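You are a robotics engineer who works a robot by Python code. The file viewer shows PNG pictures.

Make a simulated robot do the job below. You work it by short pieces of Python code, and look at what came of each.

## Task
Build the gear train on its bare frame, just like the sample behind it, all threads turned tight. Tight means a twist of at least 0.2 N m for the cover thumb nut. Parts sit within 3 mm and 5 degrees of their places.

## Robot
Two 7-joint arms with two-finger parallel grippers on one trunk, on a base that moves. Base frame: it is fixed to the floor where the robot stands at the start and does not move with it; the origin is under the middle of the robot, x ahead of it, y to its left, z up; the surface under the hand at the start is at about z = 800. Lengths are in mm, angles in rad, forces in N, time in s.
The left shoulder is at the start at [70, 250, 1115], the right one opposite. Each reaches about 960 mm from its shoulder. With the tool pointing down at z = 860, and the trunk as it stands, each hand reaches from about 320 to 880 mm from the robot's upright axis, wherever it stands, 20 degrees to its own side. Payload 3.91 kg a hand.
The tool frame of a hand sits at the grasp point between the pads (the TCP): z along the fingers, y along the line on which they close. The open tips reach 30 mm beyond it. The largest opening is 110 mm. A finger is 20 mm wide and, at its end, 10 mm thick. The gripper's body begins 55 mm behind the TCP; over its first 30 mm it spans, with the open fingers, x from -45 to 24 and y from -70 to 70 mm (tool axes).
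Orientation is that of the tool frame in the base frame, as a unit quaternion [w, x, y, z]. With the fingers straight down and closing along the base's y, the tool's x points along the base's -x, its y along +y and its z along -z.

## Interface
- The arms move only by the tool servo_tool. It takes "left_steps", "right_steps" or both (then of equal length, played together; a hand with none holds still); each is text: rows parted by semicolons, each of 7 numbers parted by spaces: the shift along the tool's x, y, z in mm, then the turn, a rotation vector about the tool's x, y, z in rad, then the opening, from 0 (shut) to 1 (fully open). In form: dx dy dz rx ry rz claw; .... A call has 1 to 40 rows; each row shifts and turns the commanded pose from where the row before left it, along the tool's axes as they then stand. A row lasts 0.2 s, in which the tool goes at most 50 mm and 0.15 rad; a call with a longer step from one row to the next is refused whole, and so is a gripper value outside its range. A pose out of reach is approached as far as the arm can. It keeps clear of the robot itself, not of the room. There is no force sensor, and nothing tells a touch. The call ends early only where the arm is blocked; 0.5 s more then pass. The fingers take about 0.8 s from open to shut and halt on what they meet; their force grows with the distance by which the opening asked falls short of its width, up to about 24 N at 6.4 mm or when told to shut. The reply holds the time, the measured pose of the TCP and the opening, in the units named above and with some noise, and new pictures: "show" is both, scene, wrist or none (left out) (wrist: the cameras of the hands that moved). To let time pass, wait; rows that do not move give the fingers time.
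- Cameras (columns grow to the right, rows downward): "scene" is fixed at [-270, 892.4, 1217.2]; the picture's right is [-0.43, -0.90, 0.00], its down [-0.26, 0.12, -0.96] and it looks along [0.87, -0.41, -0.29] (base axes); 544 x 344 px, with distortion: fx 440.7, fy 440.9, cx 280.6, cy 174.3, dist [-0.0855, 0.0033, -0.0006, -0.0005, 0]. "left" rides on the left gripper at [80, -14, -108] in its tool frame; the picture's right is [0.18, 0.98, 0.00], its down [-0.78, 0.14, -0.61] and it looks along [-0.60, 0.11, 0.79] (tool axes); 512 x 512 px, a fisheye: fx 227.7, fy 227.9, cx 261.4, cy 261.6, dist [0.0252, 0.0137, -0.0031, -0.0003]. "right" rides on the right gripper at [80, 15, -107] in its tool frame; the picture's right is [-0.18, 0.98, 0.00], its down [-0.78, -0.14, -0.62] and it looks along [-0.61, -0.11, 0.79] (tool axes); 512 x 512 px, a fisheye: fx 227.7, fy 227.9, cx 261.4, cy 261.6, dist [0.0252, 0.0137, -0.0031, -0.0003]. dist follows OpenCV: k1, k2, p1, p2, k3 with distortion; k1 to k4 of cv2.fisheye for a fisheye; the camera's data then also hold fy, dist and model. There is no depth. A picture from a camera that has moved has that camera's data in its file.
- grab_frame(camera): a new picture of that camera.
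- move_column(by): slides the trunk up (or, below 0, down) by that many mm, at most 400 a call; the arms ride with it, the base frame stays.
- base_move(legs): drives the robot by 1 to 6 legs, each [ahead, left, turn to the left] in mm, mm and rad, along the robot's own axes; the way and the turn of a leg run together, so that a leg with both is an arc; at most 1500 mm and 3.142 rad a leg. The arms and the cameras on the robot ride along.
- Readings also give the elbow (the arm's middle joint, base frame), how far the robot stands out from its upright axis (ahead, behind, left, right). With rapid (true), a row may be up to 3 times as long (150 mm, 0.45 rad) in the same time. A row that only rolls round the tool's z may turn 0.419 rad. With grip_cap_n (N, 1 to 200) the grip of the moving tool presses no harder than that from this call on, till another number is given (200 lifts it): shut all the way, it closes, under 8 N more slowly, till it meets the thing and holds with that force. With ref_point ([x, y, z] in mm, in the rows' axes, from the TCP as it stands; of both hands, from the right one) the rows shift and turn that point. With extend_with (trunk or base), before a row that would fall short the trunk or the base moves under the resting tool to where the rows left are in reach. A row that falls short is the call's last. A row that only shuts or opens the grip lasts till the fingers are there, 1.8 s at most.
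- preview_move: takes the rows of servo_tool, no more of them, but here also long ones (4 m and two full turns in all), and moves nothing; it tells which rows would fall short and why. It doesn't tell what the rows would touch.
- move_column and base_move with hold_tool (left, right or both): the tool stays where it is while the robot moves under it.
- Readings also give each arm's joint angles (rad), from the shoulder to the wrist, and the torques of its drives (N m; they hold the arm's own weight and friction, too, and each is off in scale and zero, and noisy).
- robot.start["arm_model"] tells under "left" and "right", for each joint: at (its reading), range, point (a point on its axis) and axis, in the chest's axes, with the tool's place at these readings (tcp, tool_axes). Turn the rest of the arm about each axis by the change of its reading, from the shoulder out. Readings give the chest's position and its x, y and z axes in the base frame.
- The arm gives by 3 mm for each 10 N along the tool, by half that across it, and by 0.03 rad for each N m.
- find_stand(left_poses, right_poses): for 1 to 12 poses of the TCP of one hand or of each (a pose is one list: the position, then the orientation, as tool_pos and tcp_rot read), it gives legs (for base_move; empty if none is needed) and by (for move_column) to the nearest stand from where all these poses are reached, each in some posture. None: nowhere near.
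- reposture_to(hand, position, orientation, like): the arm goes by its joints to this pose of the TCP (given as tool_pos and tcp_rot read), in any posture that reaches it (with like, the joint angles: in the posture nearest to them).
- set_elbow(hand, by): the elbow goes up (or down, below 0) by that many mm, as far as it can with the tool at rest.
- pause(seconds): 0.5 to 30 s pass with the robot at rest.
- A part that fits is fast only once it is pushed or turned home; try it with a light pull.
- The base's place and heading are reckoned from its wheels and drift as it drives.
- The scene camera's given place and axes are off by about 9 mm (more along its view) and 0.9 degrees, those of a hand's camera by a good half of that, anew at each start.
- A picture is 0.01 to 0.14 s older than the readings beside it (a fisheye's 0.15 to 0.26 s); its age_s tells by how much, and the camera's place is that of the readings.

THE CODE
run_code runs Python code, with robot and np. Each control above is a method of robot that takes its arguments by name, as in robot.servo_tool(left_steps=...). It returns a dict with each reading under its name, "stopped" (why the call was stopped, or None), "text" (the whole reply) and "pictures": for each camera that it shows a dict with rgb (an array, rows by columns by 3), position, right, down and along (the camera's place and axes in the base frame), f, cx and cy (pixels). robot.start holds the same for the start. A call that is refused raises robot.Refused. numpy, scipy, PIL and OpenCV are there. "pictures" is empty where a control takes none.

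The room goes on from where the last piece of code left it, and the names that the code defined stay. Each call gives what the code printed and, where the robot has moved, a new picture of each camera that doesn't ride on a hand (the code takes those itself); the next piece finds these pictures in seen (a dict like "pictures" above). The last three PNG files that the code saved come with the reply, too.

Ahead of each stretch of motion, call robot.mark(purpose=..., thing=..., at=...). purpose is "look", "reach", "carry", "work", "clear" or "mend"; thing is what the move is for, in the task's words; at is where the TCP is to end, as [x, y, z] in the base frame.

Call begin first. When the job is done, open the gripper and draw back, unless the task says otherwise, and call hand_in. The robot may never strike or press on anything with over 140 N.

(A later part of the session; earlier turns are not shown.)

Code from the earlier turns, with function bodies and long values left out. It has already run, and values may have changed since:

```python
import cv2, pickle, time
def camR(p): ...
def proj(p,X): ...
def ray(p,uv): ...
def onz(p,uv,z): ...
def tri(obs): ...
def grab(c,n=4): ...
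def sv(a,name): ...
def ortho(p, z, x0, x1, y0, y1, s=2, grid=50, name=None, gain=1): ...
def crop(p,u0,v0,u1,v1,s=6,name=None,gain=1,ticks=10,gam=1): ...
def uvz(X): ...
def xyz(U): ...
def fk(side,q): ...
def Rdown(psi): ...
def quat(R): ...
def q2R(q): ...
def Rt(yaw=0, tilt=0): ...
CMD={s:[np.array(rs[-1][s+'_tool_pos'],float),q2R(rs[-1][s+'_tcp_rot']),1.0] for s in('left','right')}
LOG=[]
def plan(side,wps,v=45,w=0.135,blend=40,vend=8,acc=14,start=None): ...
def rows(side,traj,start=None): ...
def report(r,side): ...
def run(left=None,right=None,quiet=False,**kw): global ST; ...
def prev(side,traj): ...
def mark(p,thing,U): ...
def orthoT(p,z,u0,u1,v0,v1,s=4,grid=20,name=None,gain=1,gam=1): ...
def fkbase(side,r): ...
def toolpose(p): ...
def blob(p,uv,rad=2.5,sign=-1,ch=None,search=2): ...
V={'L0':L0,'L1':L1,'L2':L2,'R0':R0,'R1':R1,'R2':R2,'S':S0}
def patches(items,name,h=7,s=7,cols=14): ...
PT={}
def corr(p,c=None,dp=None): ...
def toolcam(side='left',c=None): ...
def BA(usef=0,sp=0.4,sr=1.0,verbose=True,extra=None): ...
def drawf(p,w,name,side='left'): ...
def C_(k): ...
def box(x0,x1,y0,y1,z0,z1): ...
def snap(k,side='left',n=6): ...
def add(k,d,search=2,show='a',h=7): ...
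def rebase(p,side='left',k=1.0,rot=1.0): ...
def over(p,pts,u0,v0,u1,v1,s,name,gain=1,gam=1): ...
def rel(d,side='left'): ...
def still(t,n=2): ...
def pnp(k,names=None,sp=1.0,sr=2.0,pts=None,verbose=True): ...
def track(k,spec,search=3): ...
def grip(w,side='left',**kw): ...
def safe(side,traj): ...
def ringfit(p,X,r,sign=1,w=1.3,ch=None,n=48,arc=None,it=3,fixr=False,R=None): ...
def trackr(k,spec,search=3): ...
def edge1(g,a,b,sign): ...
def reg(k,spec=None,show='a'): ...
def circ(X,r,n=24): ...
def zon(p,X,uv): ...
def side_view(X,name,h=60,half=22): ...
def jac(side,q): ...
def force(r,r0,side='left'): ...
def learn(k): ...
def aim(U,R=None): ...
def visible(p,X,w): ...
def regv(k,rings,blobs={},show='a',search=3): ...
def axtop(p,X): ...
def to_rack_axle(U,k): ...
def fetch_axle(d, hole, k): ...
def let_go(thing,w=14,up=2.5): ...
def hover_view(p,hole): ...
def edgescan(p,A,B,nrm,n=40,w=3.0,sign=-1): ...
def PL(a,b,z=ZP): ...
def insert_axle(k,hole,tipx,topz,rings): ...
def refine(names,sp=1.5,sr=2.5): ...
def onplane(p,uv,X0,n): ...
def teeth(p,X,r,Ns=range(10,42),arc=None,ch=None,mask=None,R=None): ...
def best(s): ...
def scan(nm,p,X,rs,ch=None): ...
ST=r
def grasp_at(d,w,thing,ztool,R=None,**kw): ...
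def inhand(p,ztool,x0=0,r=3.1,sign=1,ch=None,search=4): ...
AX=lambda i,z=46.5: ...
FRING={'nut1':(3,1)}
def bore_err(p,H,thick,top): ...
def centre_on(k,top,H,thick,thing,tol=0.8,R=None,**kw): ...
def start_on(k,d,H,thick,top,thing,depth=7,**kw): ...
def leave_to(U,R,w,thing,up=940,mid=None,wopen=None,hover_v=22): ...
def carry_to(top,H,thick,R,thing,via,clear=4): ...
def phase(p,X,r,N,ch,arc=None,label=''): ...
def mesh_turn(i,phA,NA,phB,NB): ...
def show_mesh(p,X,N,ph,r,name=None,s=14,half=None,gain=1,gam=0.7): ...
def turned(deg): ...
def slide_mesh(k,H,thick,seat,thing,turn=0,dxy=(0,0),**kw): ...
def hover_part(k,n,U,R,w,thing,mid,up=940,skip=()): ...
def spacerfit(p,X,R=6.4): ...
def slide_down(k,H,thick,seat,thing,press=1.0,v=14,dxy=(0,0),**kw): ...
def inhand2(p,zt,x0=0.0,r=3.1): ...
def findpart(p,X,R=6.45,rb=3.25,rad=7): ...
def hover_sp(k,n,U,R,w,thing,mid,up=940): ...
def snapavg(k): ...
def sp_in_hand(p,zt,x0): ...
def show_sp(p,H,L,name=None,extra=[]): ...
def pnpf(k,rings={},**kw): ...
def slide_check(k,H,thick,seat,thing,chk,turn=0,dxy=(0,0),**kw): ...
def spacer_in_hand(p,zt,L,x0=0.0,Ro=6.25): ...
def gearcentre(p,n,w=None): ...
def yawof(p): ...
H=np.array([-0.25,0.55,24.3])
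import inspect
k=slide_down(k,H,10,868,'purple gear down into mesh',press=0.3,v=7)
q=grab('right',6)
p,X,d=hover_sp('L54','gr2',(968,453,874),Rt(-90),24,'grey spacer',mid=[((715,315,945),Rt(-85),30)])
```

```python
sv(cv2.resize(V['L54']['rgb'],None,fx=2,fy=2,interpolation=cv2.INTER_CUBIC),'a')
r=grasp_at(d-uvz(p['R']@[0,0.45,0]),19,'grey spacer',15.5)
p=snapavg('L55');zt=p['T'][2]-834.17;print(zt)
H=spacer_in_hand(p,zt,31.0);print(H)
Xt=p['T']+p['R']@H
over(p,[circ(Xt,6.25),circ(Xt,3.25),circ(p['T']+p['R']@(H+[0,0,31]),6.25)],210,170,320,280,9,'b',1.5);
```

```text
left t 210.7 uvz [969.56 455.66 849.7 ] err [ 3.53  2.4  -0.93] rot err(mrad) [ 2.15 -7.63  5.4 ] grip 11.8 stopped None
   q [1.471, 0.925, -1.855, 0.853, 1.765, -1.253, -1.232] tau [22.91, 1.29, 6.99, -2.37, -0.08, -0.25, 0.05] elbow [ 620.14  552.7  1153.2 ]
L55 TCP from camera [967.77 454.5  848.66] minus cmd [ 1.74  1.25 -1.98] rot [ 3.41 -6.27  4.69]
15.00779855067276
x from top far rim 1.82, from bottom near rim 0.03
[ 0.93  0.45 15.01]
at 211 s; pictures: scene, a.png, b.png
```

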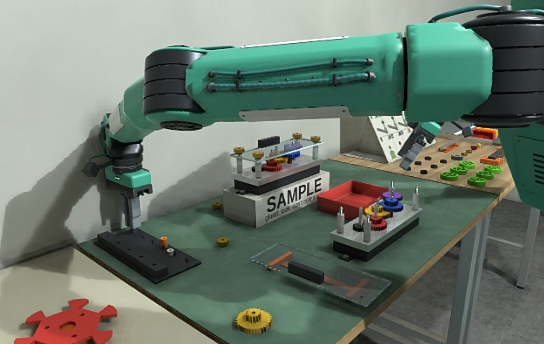

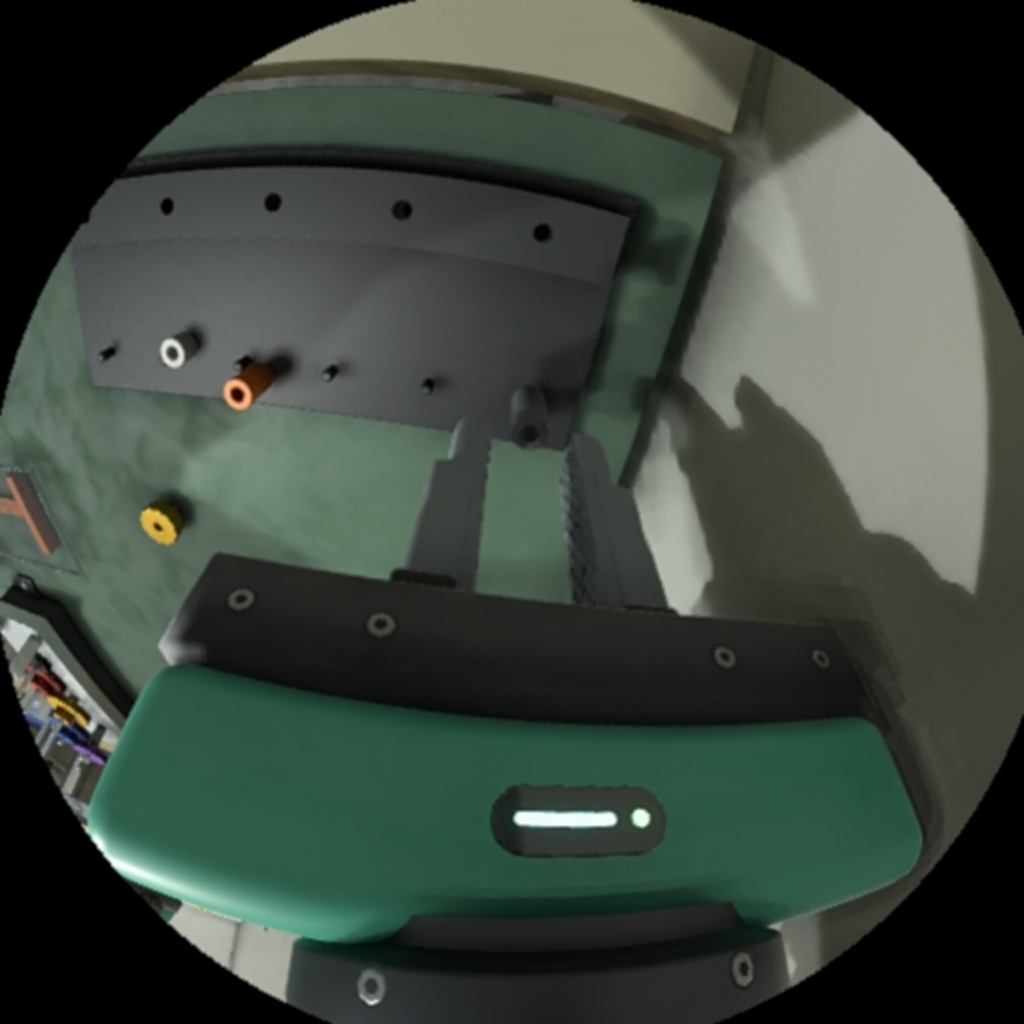

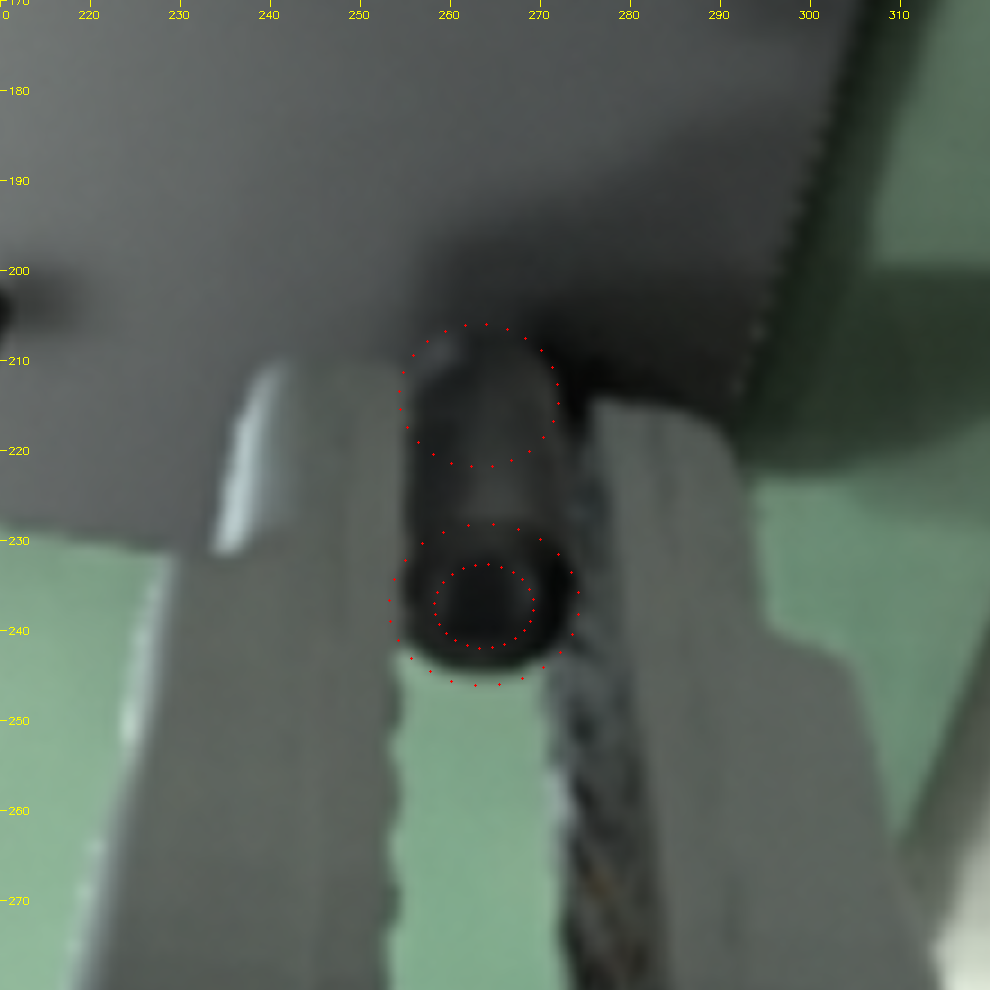

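```python
p=C_('L54')
for uv in [(360,80),(345,135),(330,185),(315,235),(365,72),(352,125),(337,180),(320,240)]:
    print(uv,uvz(onz(p,np.array(uv,float),796.8)))
crop(V['L55'],300,150,512,470,3,'a',1.5)
S=corr(grab('scene',6));crop(S,60,90,200,290,5,'b',1.2)
print(force(ST,LOG[-3][0]), LOG[-3][0]['t'],LOG[-3][0]['left_tool_pos'])
```

```text
(360, 80) [1018.42  564.46  796.8 ]
(345, 135) [1019.2   519.89  796.8 ]
(330, 185) [1020.02  477.14  796.8 ]
(315, 235) [1022.26  427.94  796.8 ]
(365, 72) [1020.5   571.87  796.8 ]
(352, 125) [1022.26  529.11  796.8 ]
(337, 180) [1024.46  482.81  796.8 ]
(320, 240) [1028.76  423.66  796.8 ]
[-0.44  0.12 -1.7 ] 208.6 [692.7, 814.9, 874.1]
at 211 s; pictures: a.png, b.png
```

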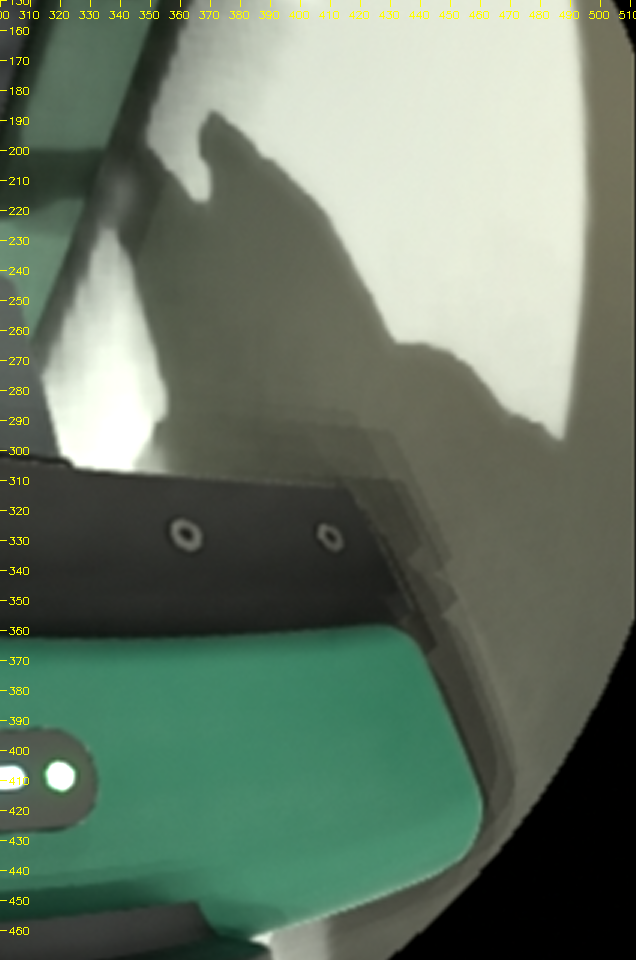

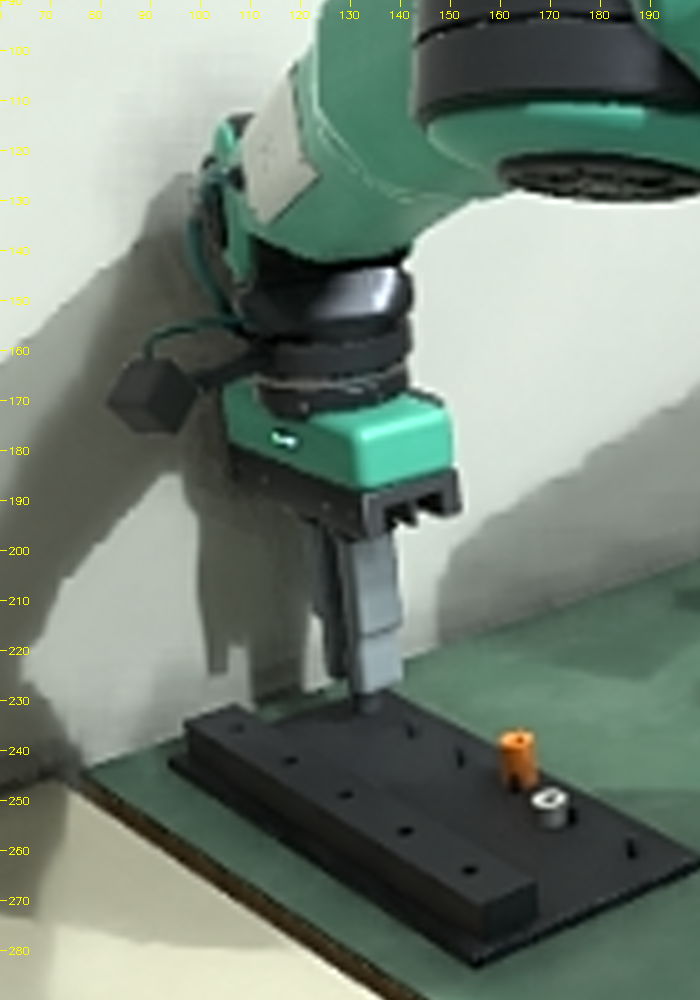

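```python
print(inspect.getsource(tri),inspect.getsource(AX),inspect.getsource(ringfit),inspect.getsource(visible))
ims=[]
for kk in ['L42','L47','L47c','L52','L52ccs','L52ccsmd']:
    p=C_(kk);row=[]
    for i in (1,2,3,4):
        X=AX(i,48.5);c=proj(p,X)
        row.append(over(p,[circ(X,3.0)],int(c[0])-14,int(c[1])-14,int(c[0])+14,int(c[1])+14,7,None))
    ims.append(np.vstack(row))
sv(np.hstack(ims),'a')
```

```text
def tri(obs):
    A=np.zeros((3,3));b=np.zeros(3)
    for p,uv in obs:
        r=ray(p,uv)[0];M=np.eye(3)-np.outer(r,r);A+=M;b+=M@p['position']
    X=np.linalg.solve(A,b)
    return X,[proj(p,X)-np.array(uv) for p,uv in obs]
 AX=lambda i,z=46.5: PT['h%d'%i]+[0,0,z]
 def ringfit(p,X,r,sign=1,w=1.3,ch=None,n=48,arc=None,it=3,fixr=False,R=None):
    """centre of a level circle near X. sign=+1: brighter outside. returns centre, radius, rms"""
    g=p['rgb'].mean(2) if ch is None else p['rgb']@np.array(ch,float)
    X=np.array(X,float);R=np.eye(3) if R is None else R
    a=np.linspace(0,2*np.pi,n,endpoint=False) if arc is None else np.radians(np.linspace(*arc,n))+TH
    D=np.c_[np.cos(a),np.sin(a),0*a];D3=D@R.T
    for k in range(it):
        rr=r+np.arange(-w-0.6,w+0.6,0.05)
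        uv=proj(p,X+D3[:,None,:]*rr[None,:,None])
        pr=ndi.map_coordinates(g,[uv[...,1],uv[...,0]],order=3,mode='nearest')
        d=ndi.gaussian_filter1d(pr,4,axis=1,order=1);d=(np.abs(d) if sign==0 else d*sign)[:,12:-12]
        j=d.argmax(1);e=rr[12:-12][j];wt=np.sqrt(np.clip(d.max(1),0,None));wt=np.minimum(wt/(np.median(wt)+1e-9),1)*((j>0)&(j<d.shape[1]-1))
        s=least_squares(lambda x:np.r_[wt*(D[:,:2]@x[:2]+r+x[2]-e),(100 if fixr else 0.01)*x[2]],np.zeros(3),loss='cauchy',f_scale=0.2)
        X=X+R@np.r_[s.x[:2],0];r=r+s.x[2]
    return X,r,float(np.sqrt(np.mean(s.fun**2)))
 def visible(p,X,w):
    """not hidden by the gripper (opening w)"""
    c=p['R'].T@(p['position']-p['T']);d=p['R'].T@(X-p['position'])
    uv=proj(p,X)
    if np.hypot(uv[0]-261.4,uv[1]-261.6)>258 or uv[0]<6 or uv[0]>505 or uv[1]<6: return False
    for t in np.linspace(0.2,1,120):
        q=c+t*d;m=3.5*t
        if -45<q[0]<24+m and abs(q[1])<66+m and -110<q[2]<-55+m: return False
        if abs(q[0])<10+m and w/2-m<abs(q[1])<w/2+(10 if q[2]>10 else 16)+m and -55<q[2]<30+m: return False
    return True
at 211 s; pictures: a.png
```

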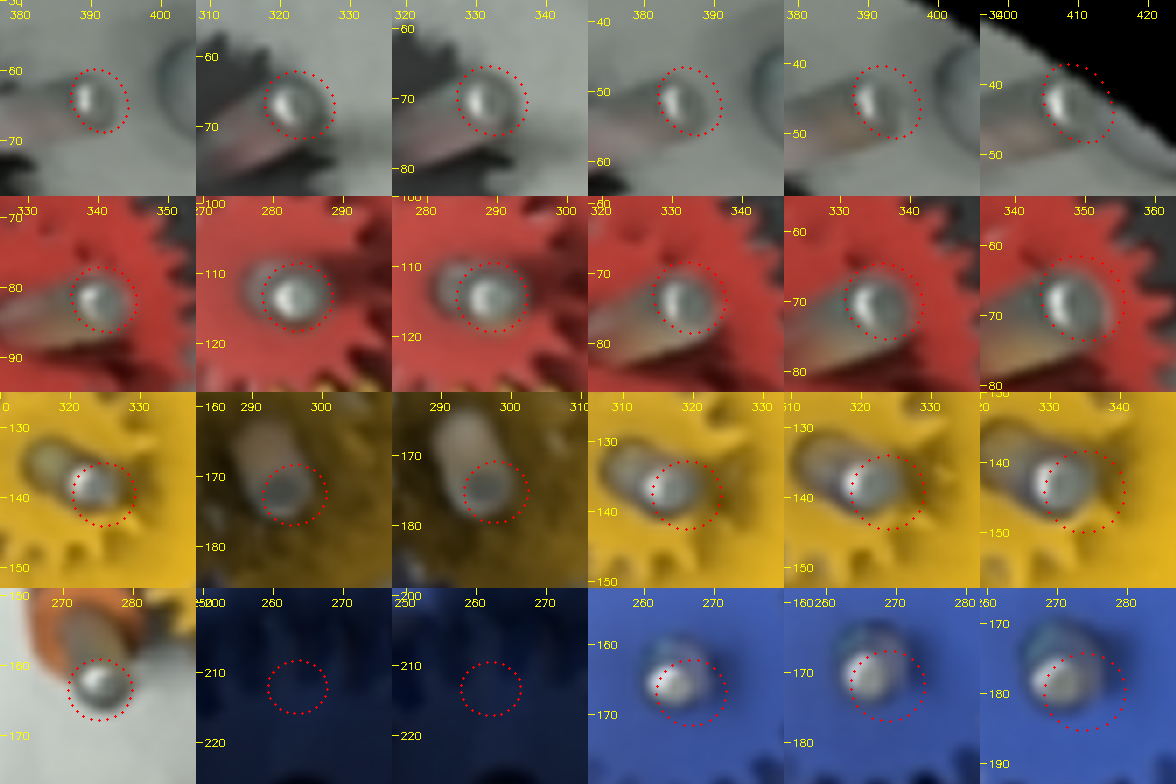

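```python
H=np.array([1.2,0.45,15.0]);top=AX(1,49)+xyz([-0.4,0,0])
r=carry_to(top,H,31,Rt(-90),'grey spacer onto axle 1',via=[(925,435,905),(700,300,0)])
k='L56';p=pnpf(k,FRING);print(bore_err(p,H,31,top))
H2=spacer_in_hand(p,15.0,31.0,1.0,Ro=6.05)
over(p,[circ(p['T']+p['R']@H,6.05),circ(p['T']+p['R']@H,3.25),circ(p['T']+p['R']@(H+[0,0,31]),6.05),np.linspace(AX(1,10),top,10)],220,150,310,260,9,'b',1.5);
```

```text
left t 214.7 uvz [556.33 179.01 934.7 ] err [ 4.25  1.2  -3.87] rot err(mrad) [ 0.69 -5.96  2.76] grip 11.8 stopped None
   q [1.682, 0.874, -1.892, 2.3, 1.459, -1.346, 0.281] tau [17.49, -0.71, 8.1, 0.67, -0.14, -0.07, 0.02] elbow [ 630.79  530.26 1209.1 ]
L56 pnp TCP [554.69 178.56 934.39] minus cmd [ 2.61  0.75 -4.17] tilt [ 0.53 -7.5   2.17] corr [ 0.93  1.15  0.23  0.68 -0.17  1.42] {'near': (30, 0.2), 'far': (10, 0.12), 'left': (20, 0.05)} 
[-0.06  0.61 -2.59]
x from top far rim 1.74, from bottom near rim 0.35
at 215 s; pictures: scene, b.png
```

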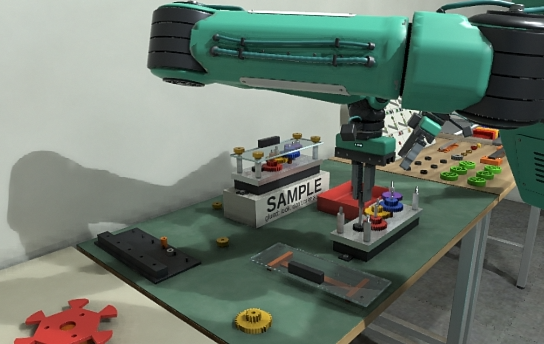

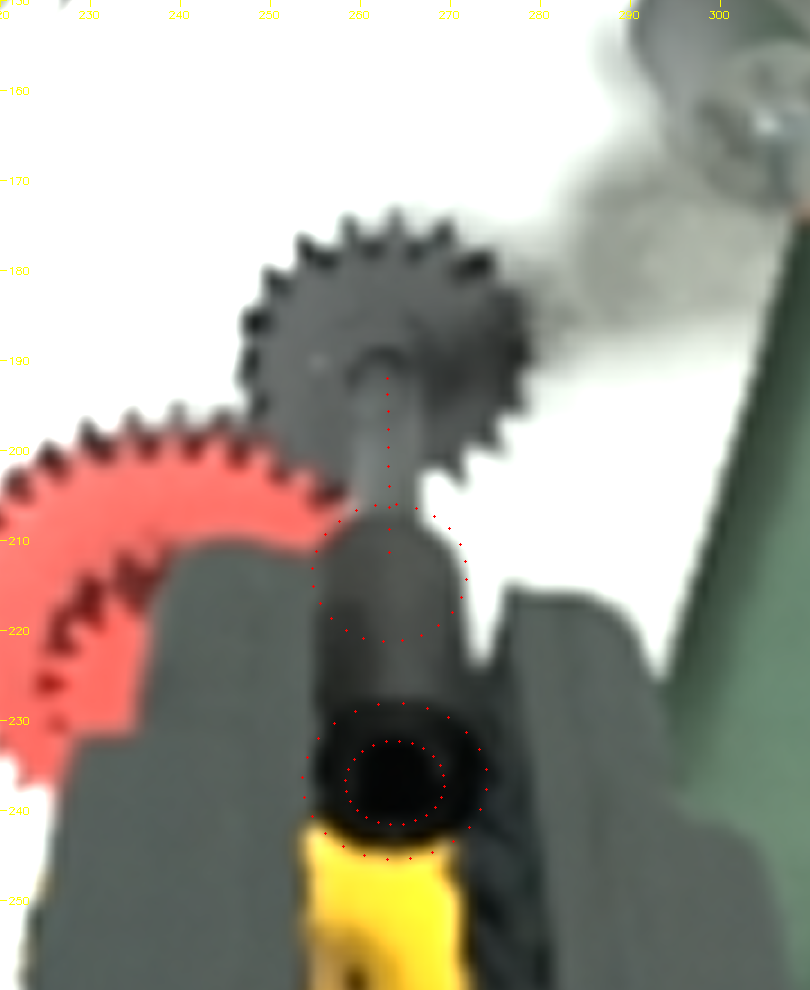

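```python
H=np.array([0.9,0.45,15.0]);d=bore_err(p,H,31,top);print(d)
r0=ST;k=start_on(k,d,H,31,top,'grey spacer onto axle 1',depth=7)
p=C_(k);F=force(ST,r0);print(spacer_in_hand(p,15.0,31.0,1.0,Ro=6.05))
over(p,[circ(p['T']+p['R']@H,6.05),circ(p['T']+p['R']@H,3.25),circ(p['T']+p['R']@(H+[0,0,31]),6.05),np.linspace(AX(1,10),top,10)],220,150,310,260,9,'b',1.5);
```

```text
[-0.06  0.91 -2.59]
L56s pnp TCP [553.99 180.   924.38] minus cmd [ 1.97  1.28 -4.6 ] tilt [ 0.48 -3.94  2.34] corr [ 0.53  1.52 -0.51  0.38 -0.27 -0.3 ] {'near': (28, 0.11), 'far': (10, 0.1), 'left': (20, 0.15)} 
force [-0.21  0.87  2.07] bore to top [ 0.8  -0.54  7.43]
x from top far rim 1.60, from bottom near rim 0.31
[ 0.96  0.45 15.  ]
at 216 s; pictures: scene, b.png
```

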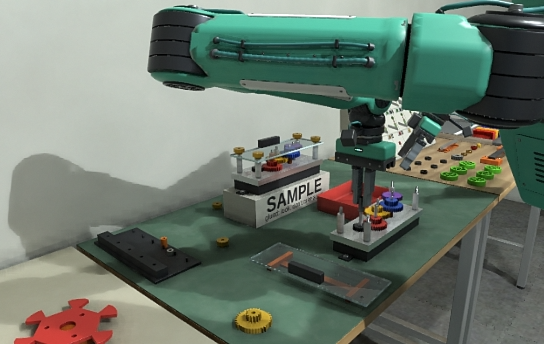

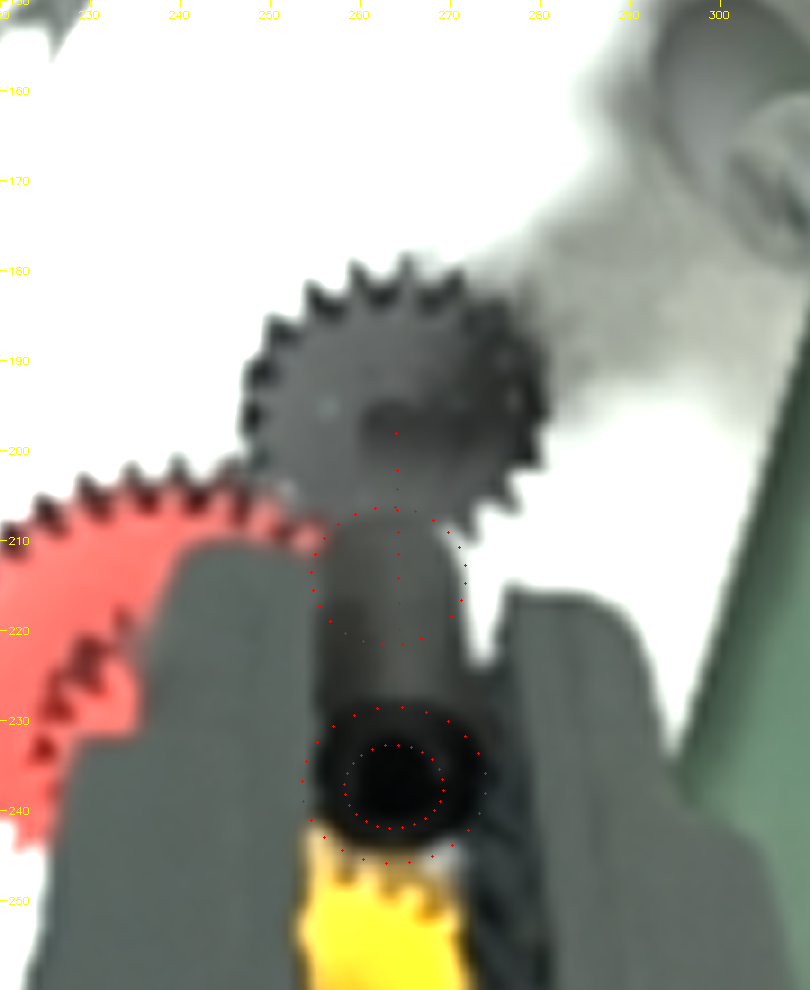

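```python
k=slide_down(k,H,31,847.0,'grey spacer down axle 1',press=0.3,dxy=(0.6,-0.2))
p=C_(k);print(spacer_in_hand(p,15.0,31.0,1.0,Ro=6.05))
over(p,[circ(p['T']+p['R']@H,6.05),circ(p['T']+p['R']@(H+[0,0,31]),6.05),circ(top,3)],220,170,310,280,9,'b',1.5);
q=grab('right',6);crop(q,420,130,500,220,10,'a');
```

```text
L56sd pnp TCP [554.98 180.17 893.51] minus cmd [ 2.37  1.65 -3.8 ] tilt [-1.53 -6.58  3.34] corr [ 0.24  1.72 -0.01  0.57  0.04  1.53] {'near': (22, 0.1), 'far': (6, 0.08), 'left': (20, 0.02)} 
force [-0.88  0.13  0.14] underside above seat 0.5055106175987021 grip 11.8
x from top far rim 0.80, from bottom near rim 0.25
[ 0.52  0.45 15.  ]
at 217 s; pictures: scene, b.png, a.png
```

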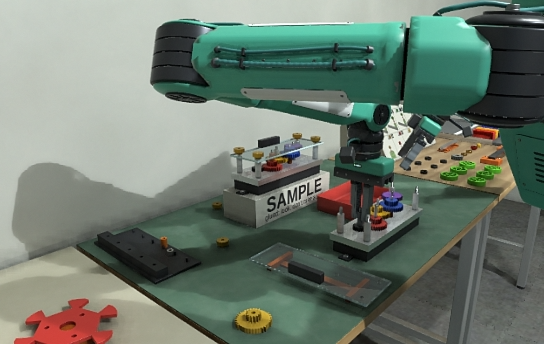

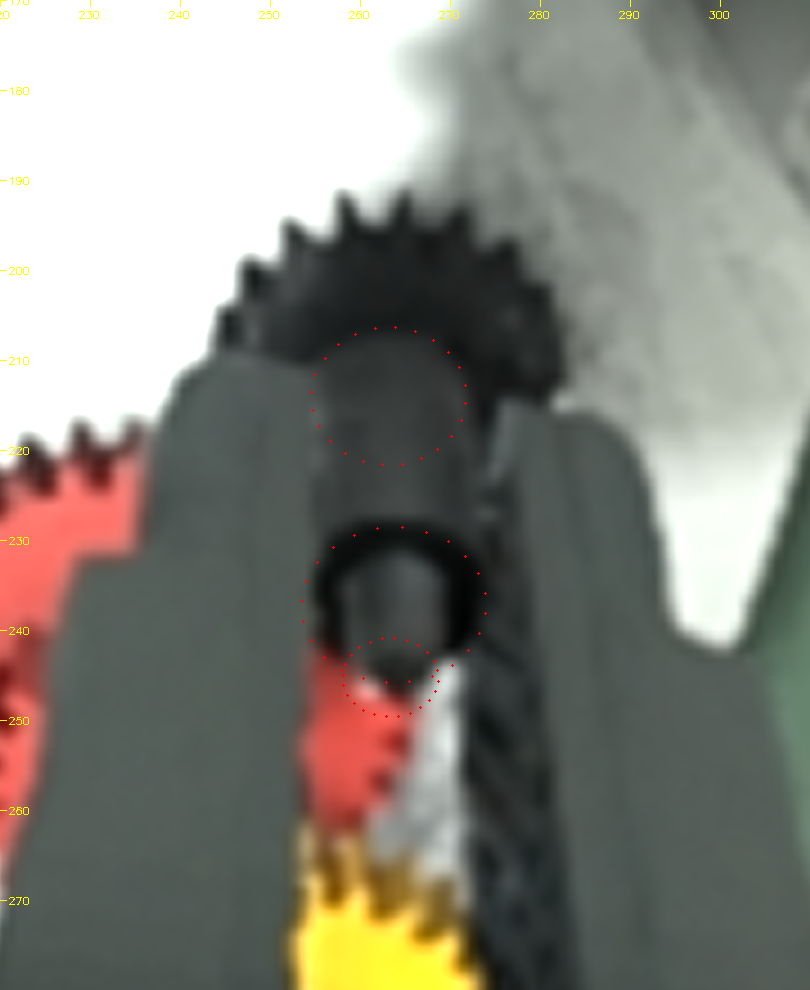

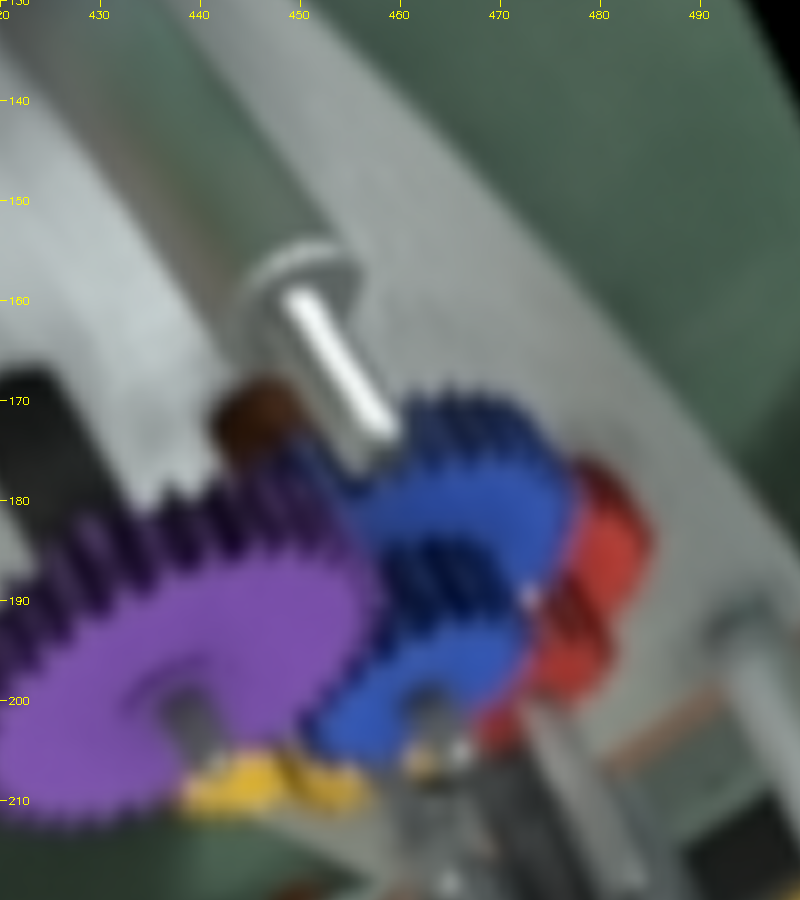

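```python
p54=C_('L54')
for n in ['or2','wh1']:
    X=findpart(p54,PT[n],R=6.2);print(n,uvz(X),uvz(X-PT[n]));PT[n]=X
let_go('grey spacer',w=20)
U=uvz(PT['or2'])
p,X,d=hover_sp('L57','or2',(U[0],U[1]-0.5,863),Rt(-90),24,'orange spacer',mid=[((700,325,940),None,24)],up=935)
```

```text
rim match [854.01 451.   822.73] bore fit [854.28 451.05 822.73] r 3.15 rms 0.07
or2 [854.28 451.05 822.73] [-0.53 -0.25  0.  ]
rim match [815.13 462.67 812.01] bore fit [815.24 462.97 812.01] r 3.18 rms 0.06
wh1 [815.24 462.97 812.01] [-1.38 -0.55  0.  ]
left t 221.3 uvz [855.18 450.64 860.2 ] err [ 3.66  1.92 -4.01] rot err(mrad) [ 0.15 -2.43  4.69] grip 23.9 stopped None
   q [1.6, 1.208, -1.955, 1.44, 1.628, -1.216, -0.92] tau [18.47, -1.22, 9.57, -0.58, -0.17, -0.24, 0.08] elbow [ 561.33  644.78 1182.1 ]
L57 TCP from camera [854.39 450.07 860.49] minus cmd [ 2.87  1.35 -3.72] rot [ 2.36 -2.85  2.14]
rim match [855.3  449.92 822.73] bore fit [855.29 450.13 822.73] r 3.25 rms 0.13
or2 [855.29 450.13 822.73] rel [  0.51  -0.22 -37.61] moved [ 1.02 -0.92  0.  ]
at 221 s; pictures: scene, b.png
```

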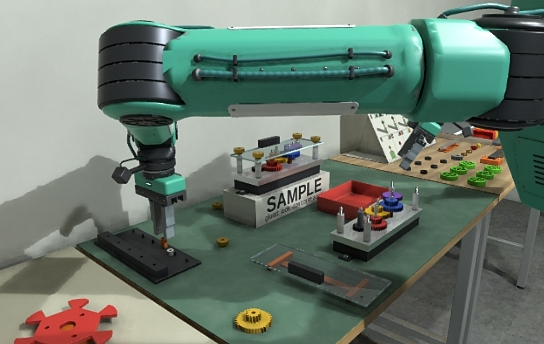

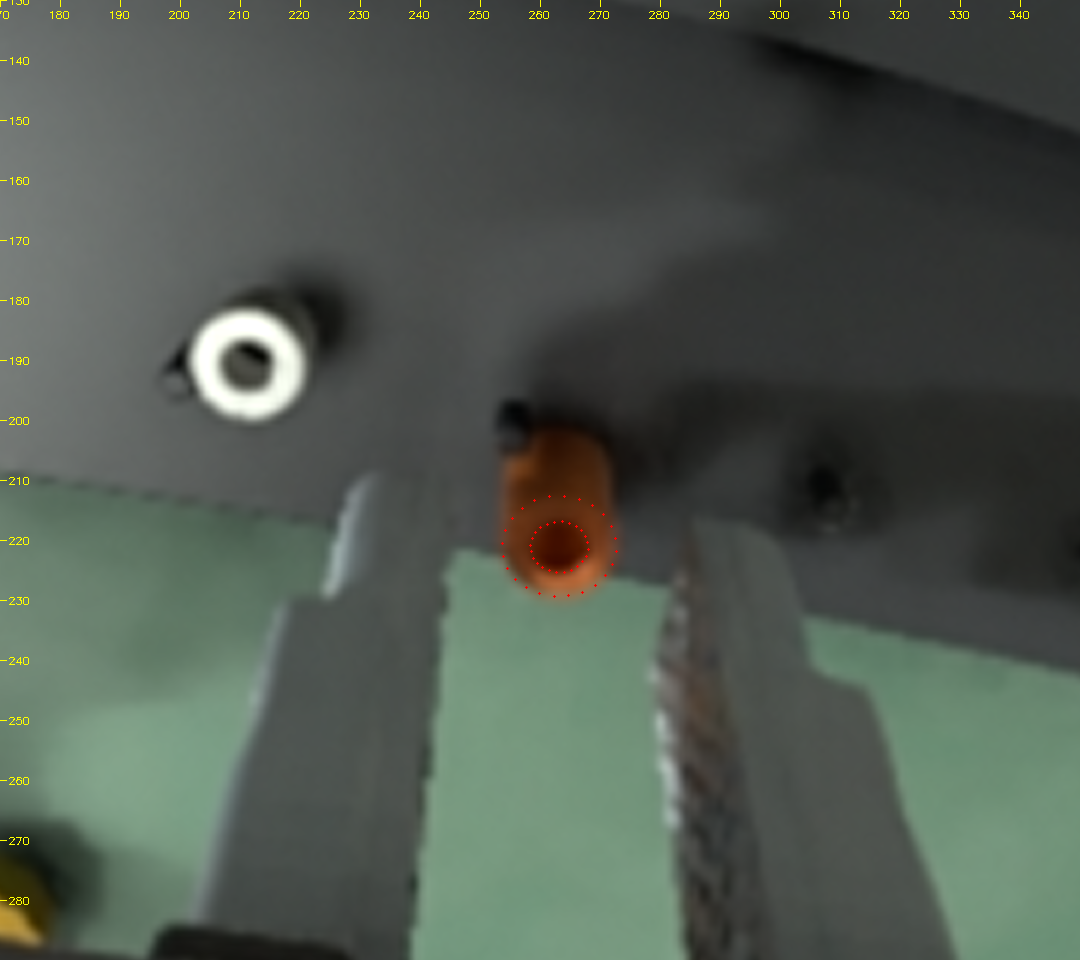

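```python
r=grasp_at(d-uvz(p['R']@[0,0.45,0]),19,'orange spacer',19)
p=snapavg('L58');zt=p['T'][2]-822.73;print(zt)
H=spacer_in_hand(p,zt,20.5,Ro=6.05);print(H)
Xt=p['T']+p['R']@H
over(p,[circ(Xt,6.05),circ(Xt,3.25),circ(p['T']+p['R']@(H+[0,0,20.5]),6.05)],210,170,320,280,9,'b',1.5);
```

```text
left t 223.1 uvz [854.61 451.34 843.2 ] err [ 3.04  2.84 -2.4 ] rot err(mrad) [ 3.51 -0.27  4.68] grip 12.2 stopped None
   q [1.564, 1.196, -1.955, 1.419, 1.63, -1.183, -0.927] tau [17.87, -0.14, 9.39, -0.8, -0.16, -0.08, 0.09] elbow [ 565.57  638.67 1173.  ]
L58 TCP from camera [854.46 450.23 843.59] minus cmd [ 2.89  1.74 -2.01] rot [ 0.75 -0.54  2.97]
20.662839067610093
x from top far rim -1.61, from bottom near rim -1.20
[-1.41  0.45 20.66]
at 223 s; pictures: scene, b.png
```

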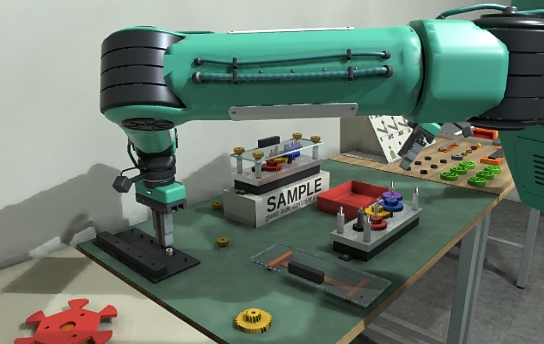

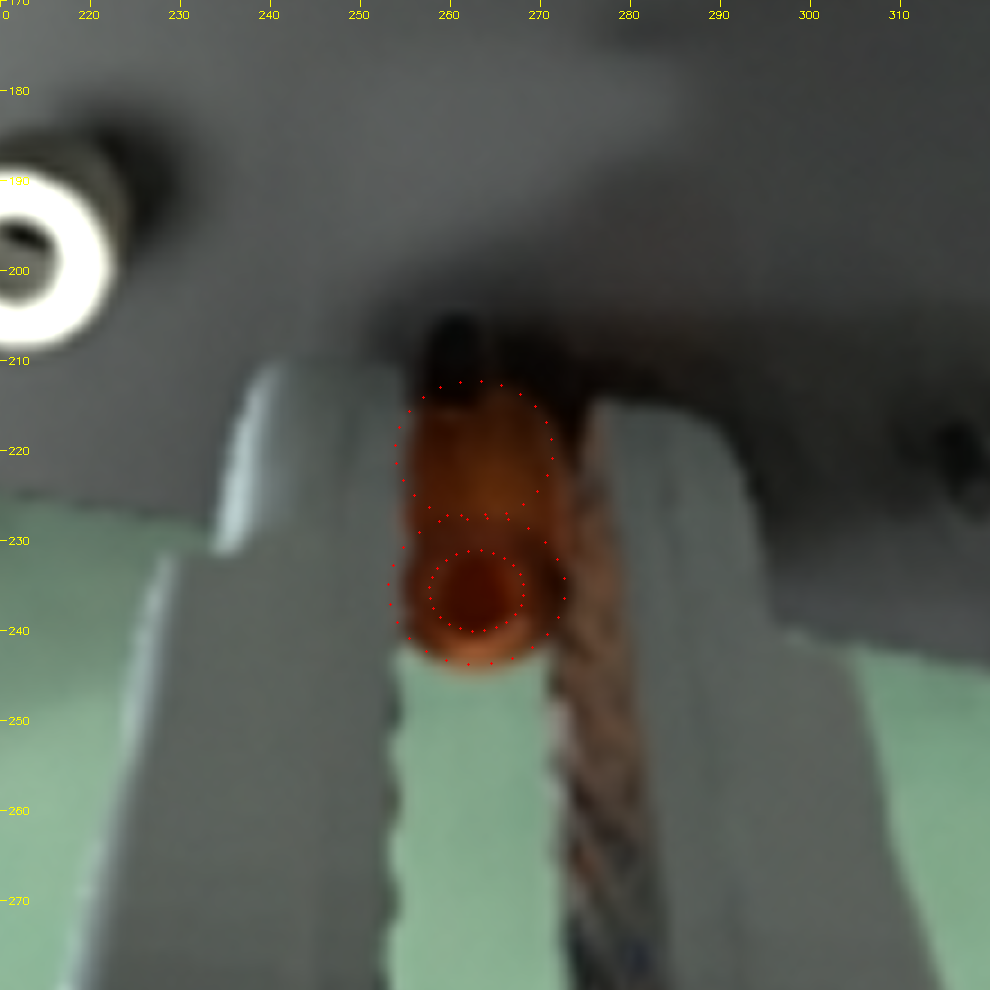

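```python
H=np.array([-1.3,0.45,20.5]);top=AX(2,49)+xyz([-0.4,0,0])
r=carry_to(top,H,20.5,Rt(-90),'orange spacer onto axle 2',via=[(690,310,0)])
k='L59';p=pnpf(k,FRING);print(bore_err(p,H,20.5,top))
H2=spacer_in_hand(p,20.5,20.5,-1.3,Ro=6.05)
over(p,[circ(p['T']+p['R']@H,6.05),circ(p['T']+p['R']@H,3.25),circ(p['T']+p['R']@(H+[0,0,20.5]),6.05),np.linspace(AX(2,20),top,10)],220,150,310,260,9,'b',1.3);
```

```text
left t 227.2 uvz [538.24 148.24 929.  ] err [ 2.97  2.6  -4.16] rot err(mrad) [ 3.64 -4.    2.16] grip 12.2 stopped None
   q [1.663, 0.764, -1.883, 2.283, 1.454, -1.342, 0.375] tau [18.87, -0.27, 8.14, 0.69, -0.09, -0.15, 0.06] elbow [ 647.7   490.68 1208.4 ]
L59 pnp TCP [537.53 147.71 929.78] minus cmd [ 2.26  2.06 -3.38] tilt [ 1.44 -2.03  3.71] corr [-0.14  0.08 -0.42  0.15  0.24  0.97] {'near': (25, 0.13), 'far': (20, 0.06), 'left': (20, 0.06)} 
[ 0.91 -0.31 -3.02]
x from top far rim -1.91, from bottom near rim -1.79
at 227 s; pictures: scene, b.png
```

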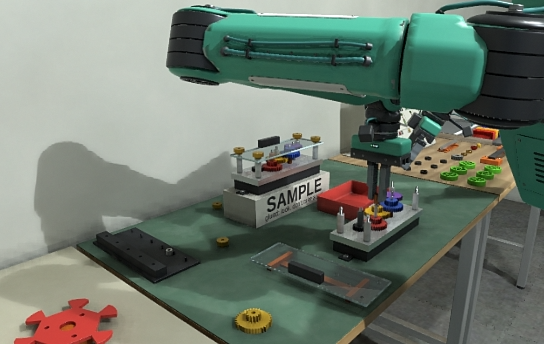

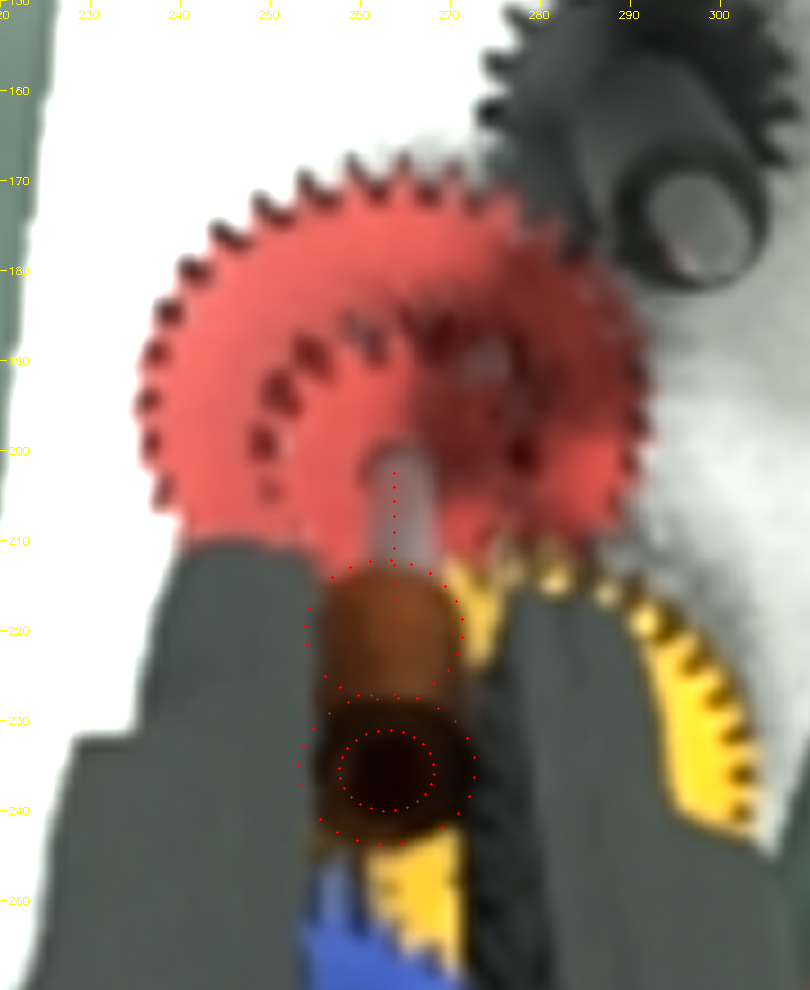

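```python
H=np.array([-1.7,0.6,20.5]);top=AX(2,49);d=bore_err(p,H,20.5,top);print(d)
r0=ST;k=start_on(k,d,H,20.5,top,'orange spacer onto axle 2',depth=7)
p=C_(k);F=force(ST,r0);H2=spacer_in_hand(p,20.5,20.5,-1.7,Ro=6.05);e=bore_err(p,H,20.5,top)
if F[2]>-5 and abs(H2[0]-H[0])<0.8 and e[2]>5:
    k=slide_down(k,H,20.5,857.0,'orange spacer down axle 2',press=0.5,dxy=tuple(np.clip(e[:2]*0.6,-1,1)));p=C_(k)
over(p,[circ(p['T']+p['R']@H,6.05),circ(p['T']+p['R']@H,3.25),circ(p['T']+p['R']@(H+[0,0,20.5]),6.05),np.linspace(AX(2,20),top,10)],220,150,310,260,9,'b',1.3);
```

```text
[ 1.16  0.09 -3.02]
L59s pnp TCP [539.28 148.   918.4 ] minus cmd [ 2.85  2.27 -4.74] tilt [ 1.52 -2.48  4.15] corr [ 0.4   1.29 -0.05 -0.18 -0.21  0.92] {'near': (27, 0.15), 'far': (19, 0.1), 'left': (20, 0.05)} 
force [-0.35  0.06  1.27] bore to top [-0.61 -0.21  8.36]
x from top far rim -1.66, from bottom near rim -1.84
L59sd pnp TCP [538.93 148.11 897.95] minus cmd [ 2.87  2.5  -4.29] tilt [ 0.48 -2.88  3.61] corr [-0.95  2.77 -1.32 -0.06  0.35  1.08] {'near': (26, 0.14), 'far': (19, 0.07), 'left': (20, 0.06)} 
force [-0.14  0.66 -0.25] underside above seat -0.04724475268517381 grip 12.2
at 230 s; pictures: scene, b.png
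```

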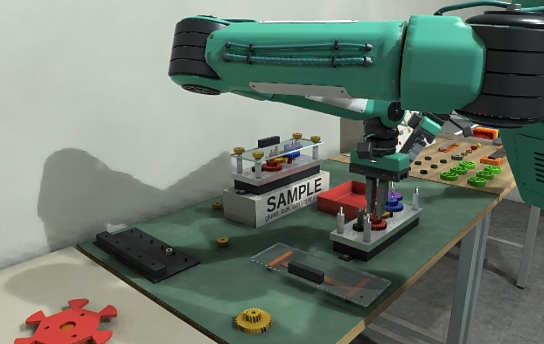

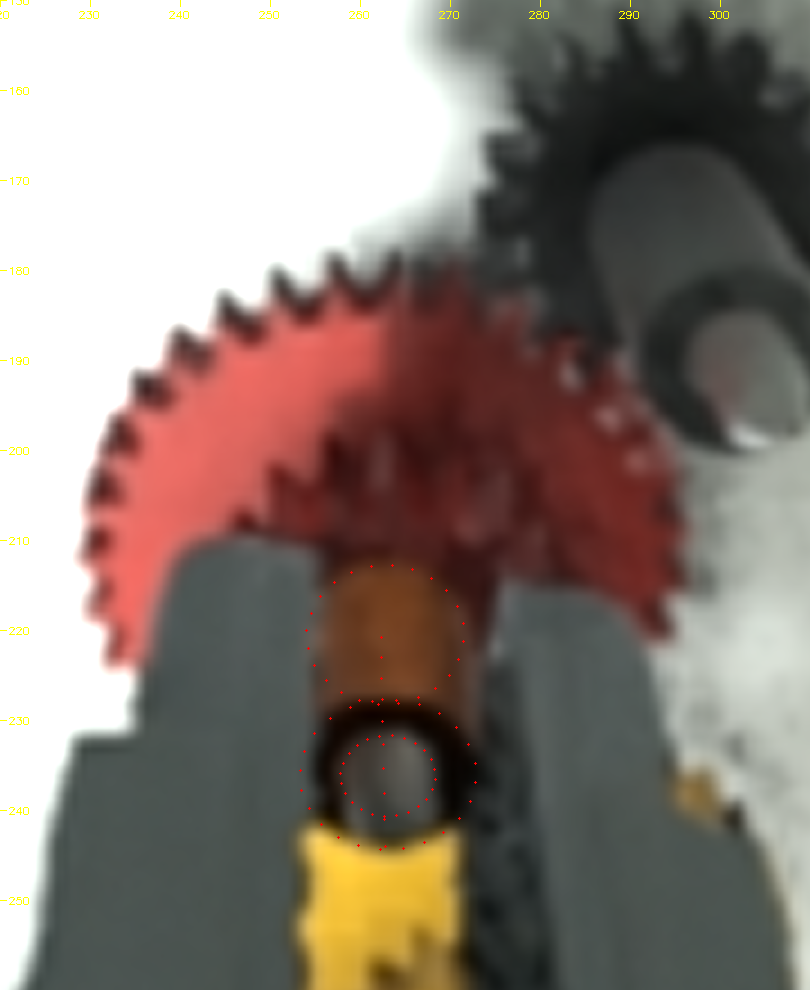

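```python
for kk in ['L57','L58']:
    pp=C_(kk);X=findpart(pp,PT['wh1'],R=6.2);print(uvz(X))
    c=proj(pp,X);over(pp,[circ(X,6.1),circ(X+[0,0,-10],6.1)],int(c[0])-28,int(c[1])-25,int(c[0])+22,int(c[1])+20,14,'a' if kk=='L57' else 'b',1.6)
pp=C_('L57')
for z in (802,808,810): print(z,uvz(onz(pp,np.array([199.5,193.5]),z)))
PT['wh1']=findpart(pp,PT['wh1'],R=6.2)
```

```text
rim match [816.99 461.51 812.01] bore fit [816.76 461.78 812.01] r 3.19 rms 0.06
[816.76 461.78 812.01]
rim match [819.78 463.76 812.01] bore fit [819.79 463.62 812.01] r 3.24 rms 0.06
[819.79 463.62 812.01]
802 [806.59 454.56 802.  ]
808 [807.87 457.11 808.  ]
810 [808.3  457.96 810.  ]
rim match [816.99 461.51 812.01] bore fit [816.76 461.78 812.01] r 3.19 rms 0.06
at 230 s; pictures: a.png, b.png
```

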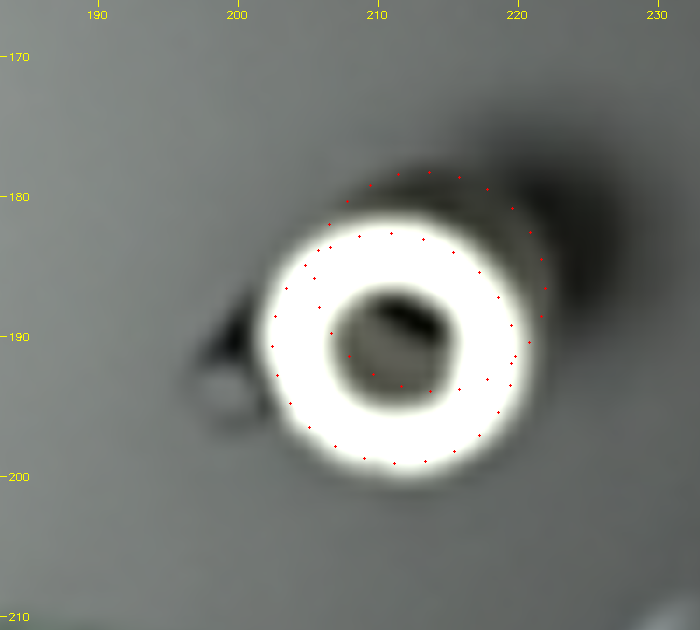

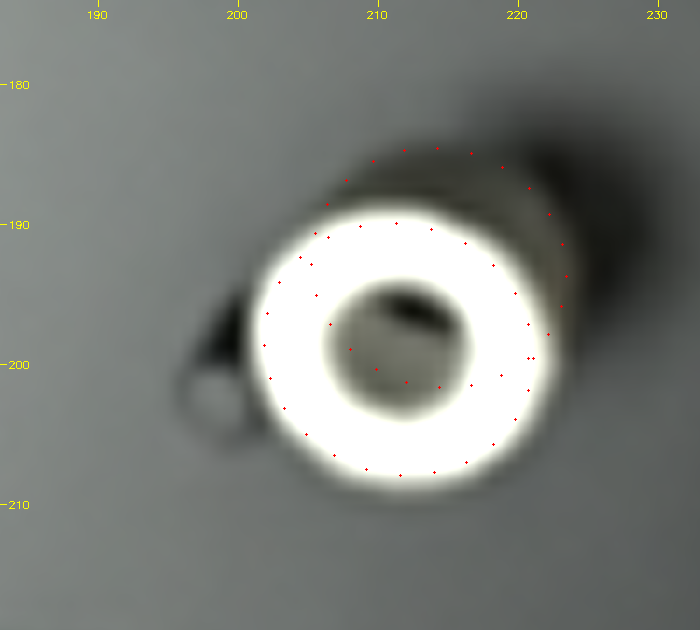

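```python
ims=[];ks=['L13','L15','L31','L37','L40','L54','L57']
W={}
for kk in ks:
    pp=C_(kk)
    import io,contextlib
    with contextlib.redirect_stdout(io.StringIO()): X=findpart(pp,PT['wh1'],R=6.2)
    W[kk]=X;c=proj(pp,X)
    pg=X+xyz([-7.8,-2.3,0])
    ims.append(over(pp,[circ(X,6.1),circ(pg+[0,0,2],2),circ(pg+[0,0,-10],2)],int(c[0])-20,int(c[1])-20,int(c[0])+20,int(c[1])+20,8,None,1.8))
ims.append(ims[-1]*0)
sv(np.vstack([np.hstack(ims[:4]),np.hstack(ims[4:])]),'a')
```

```text
at 230 s; pictures: a.png
```

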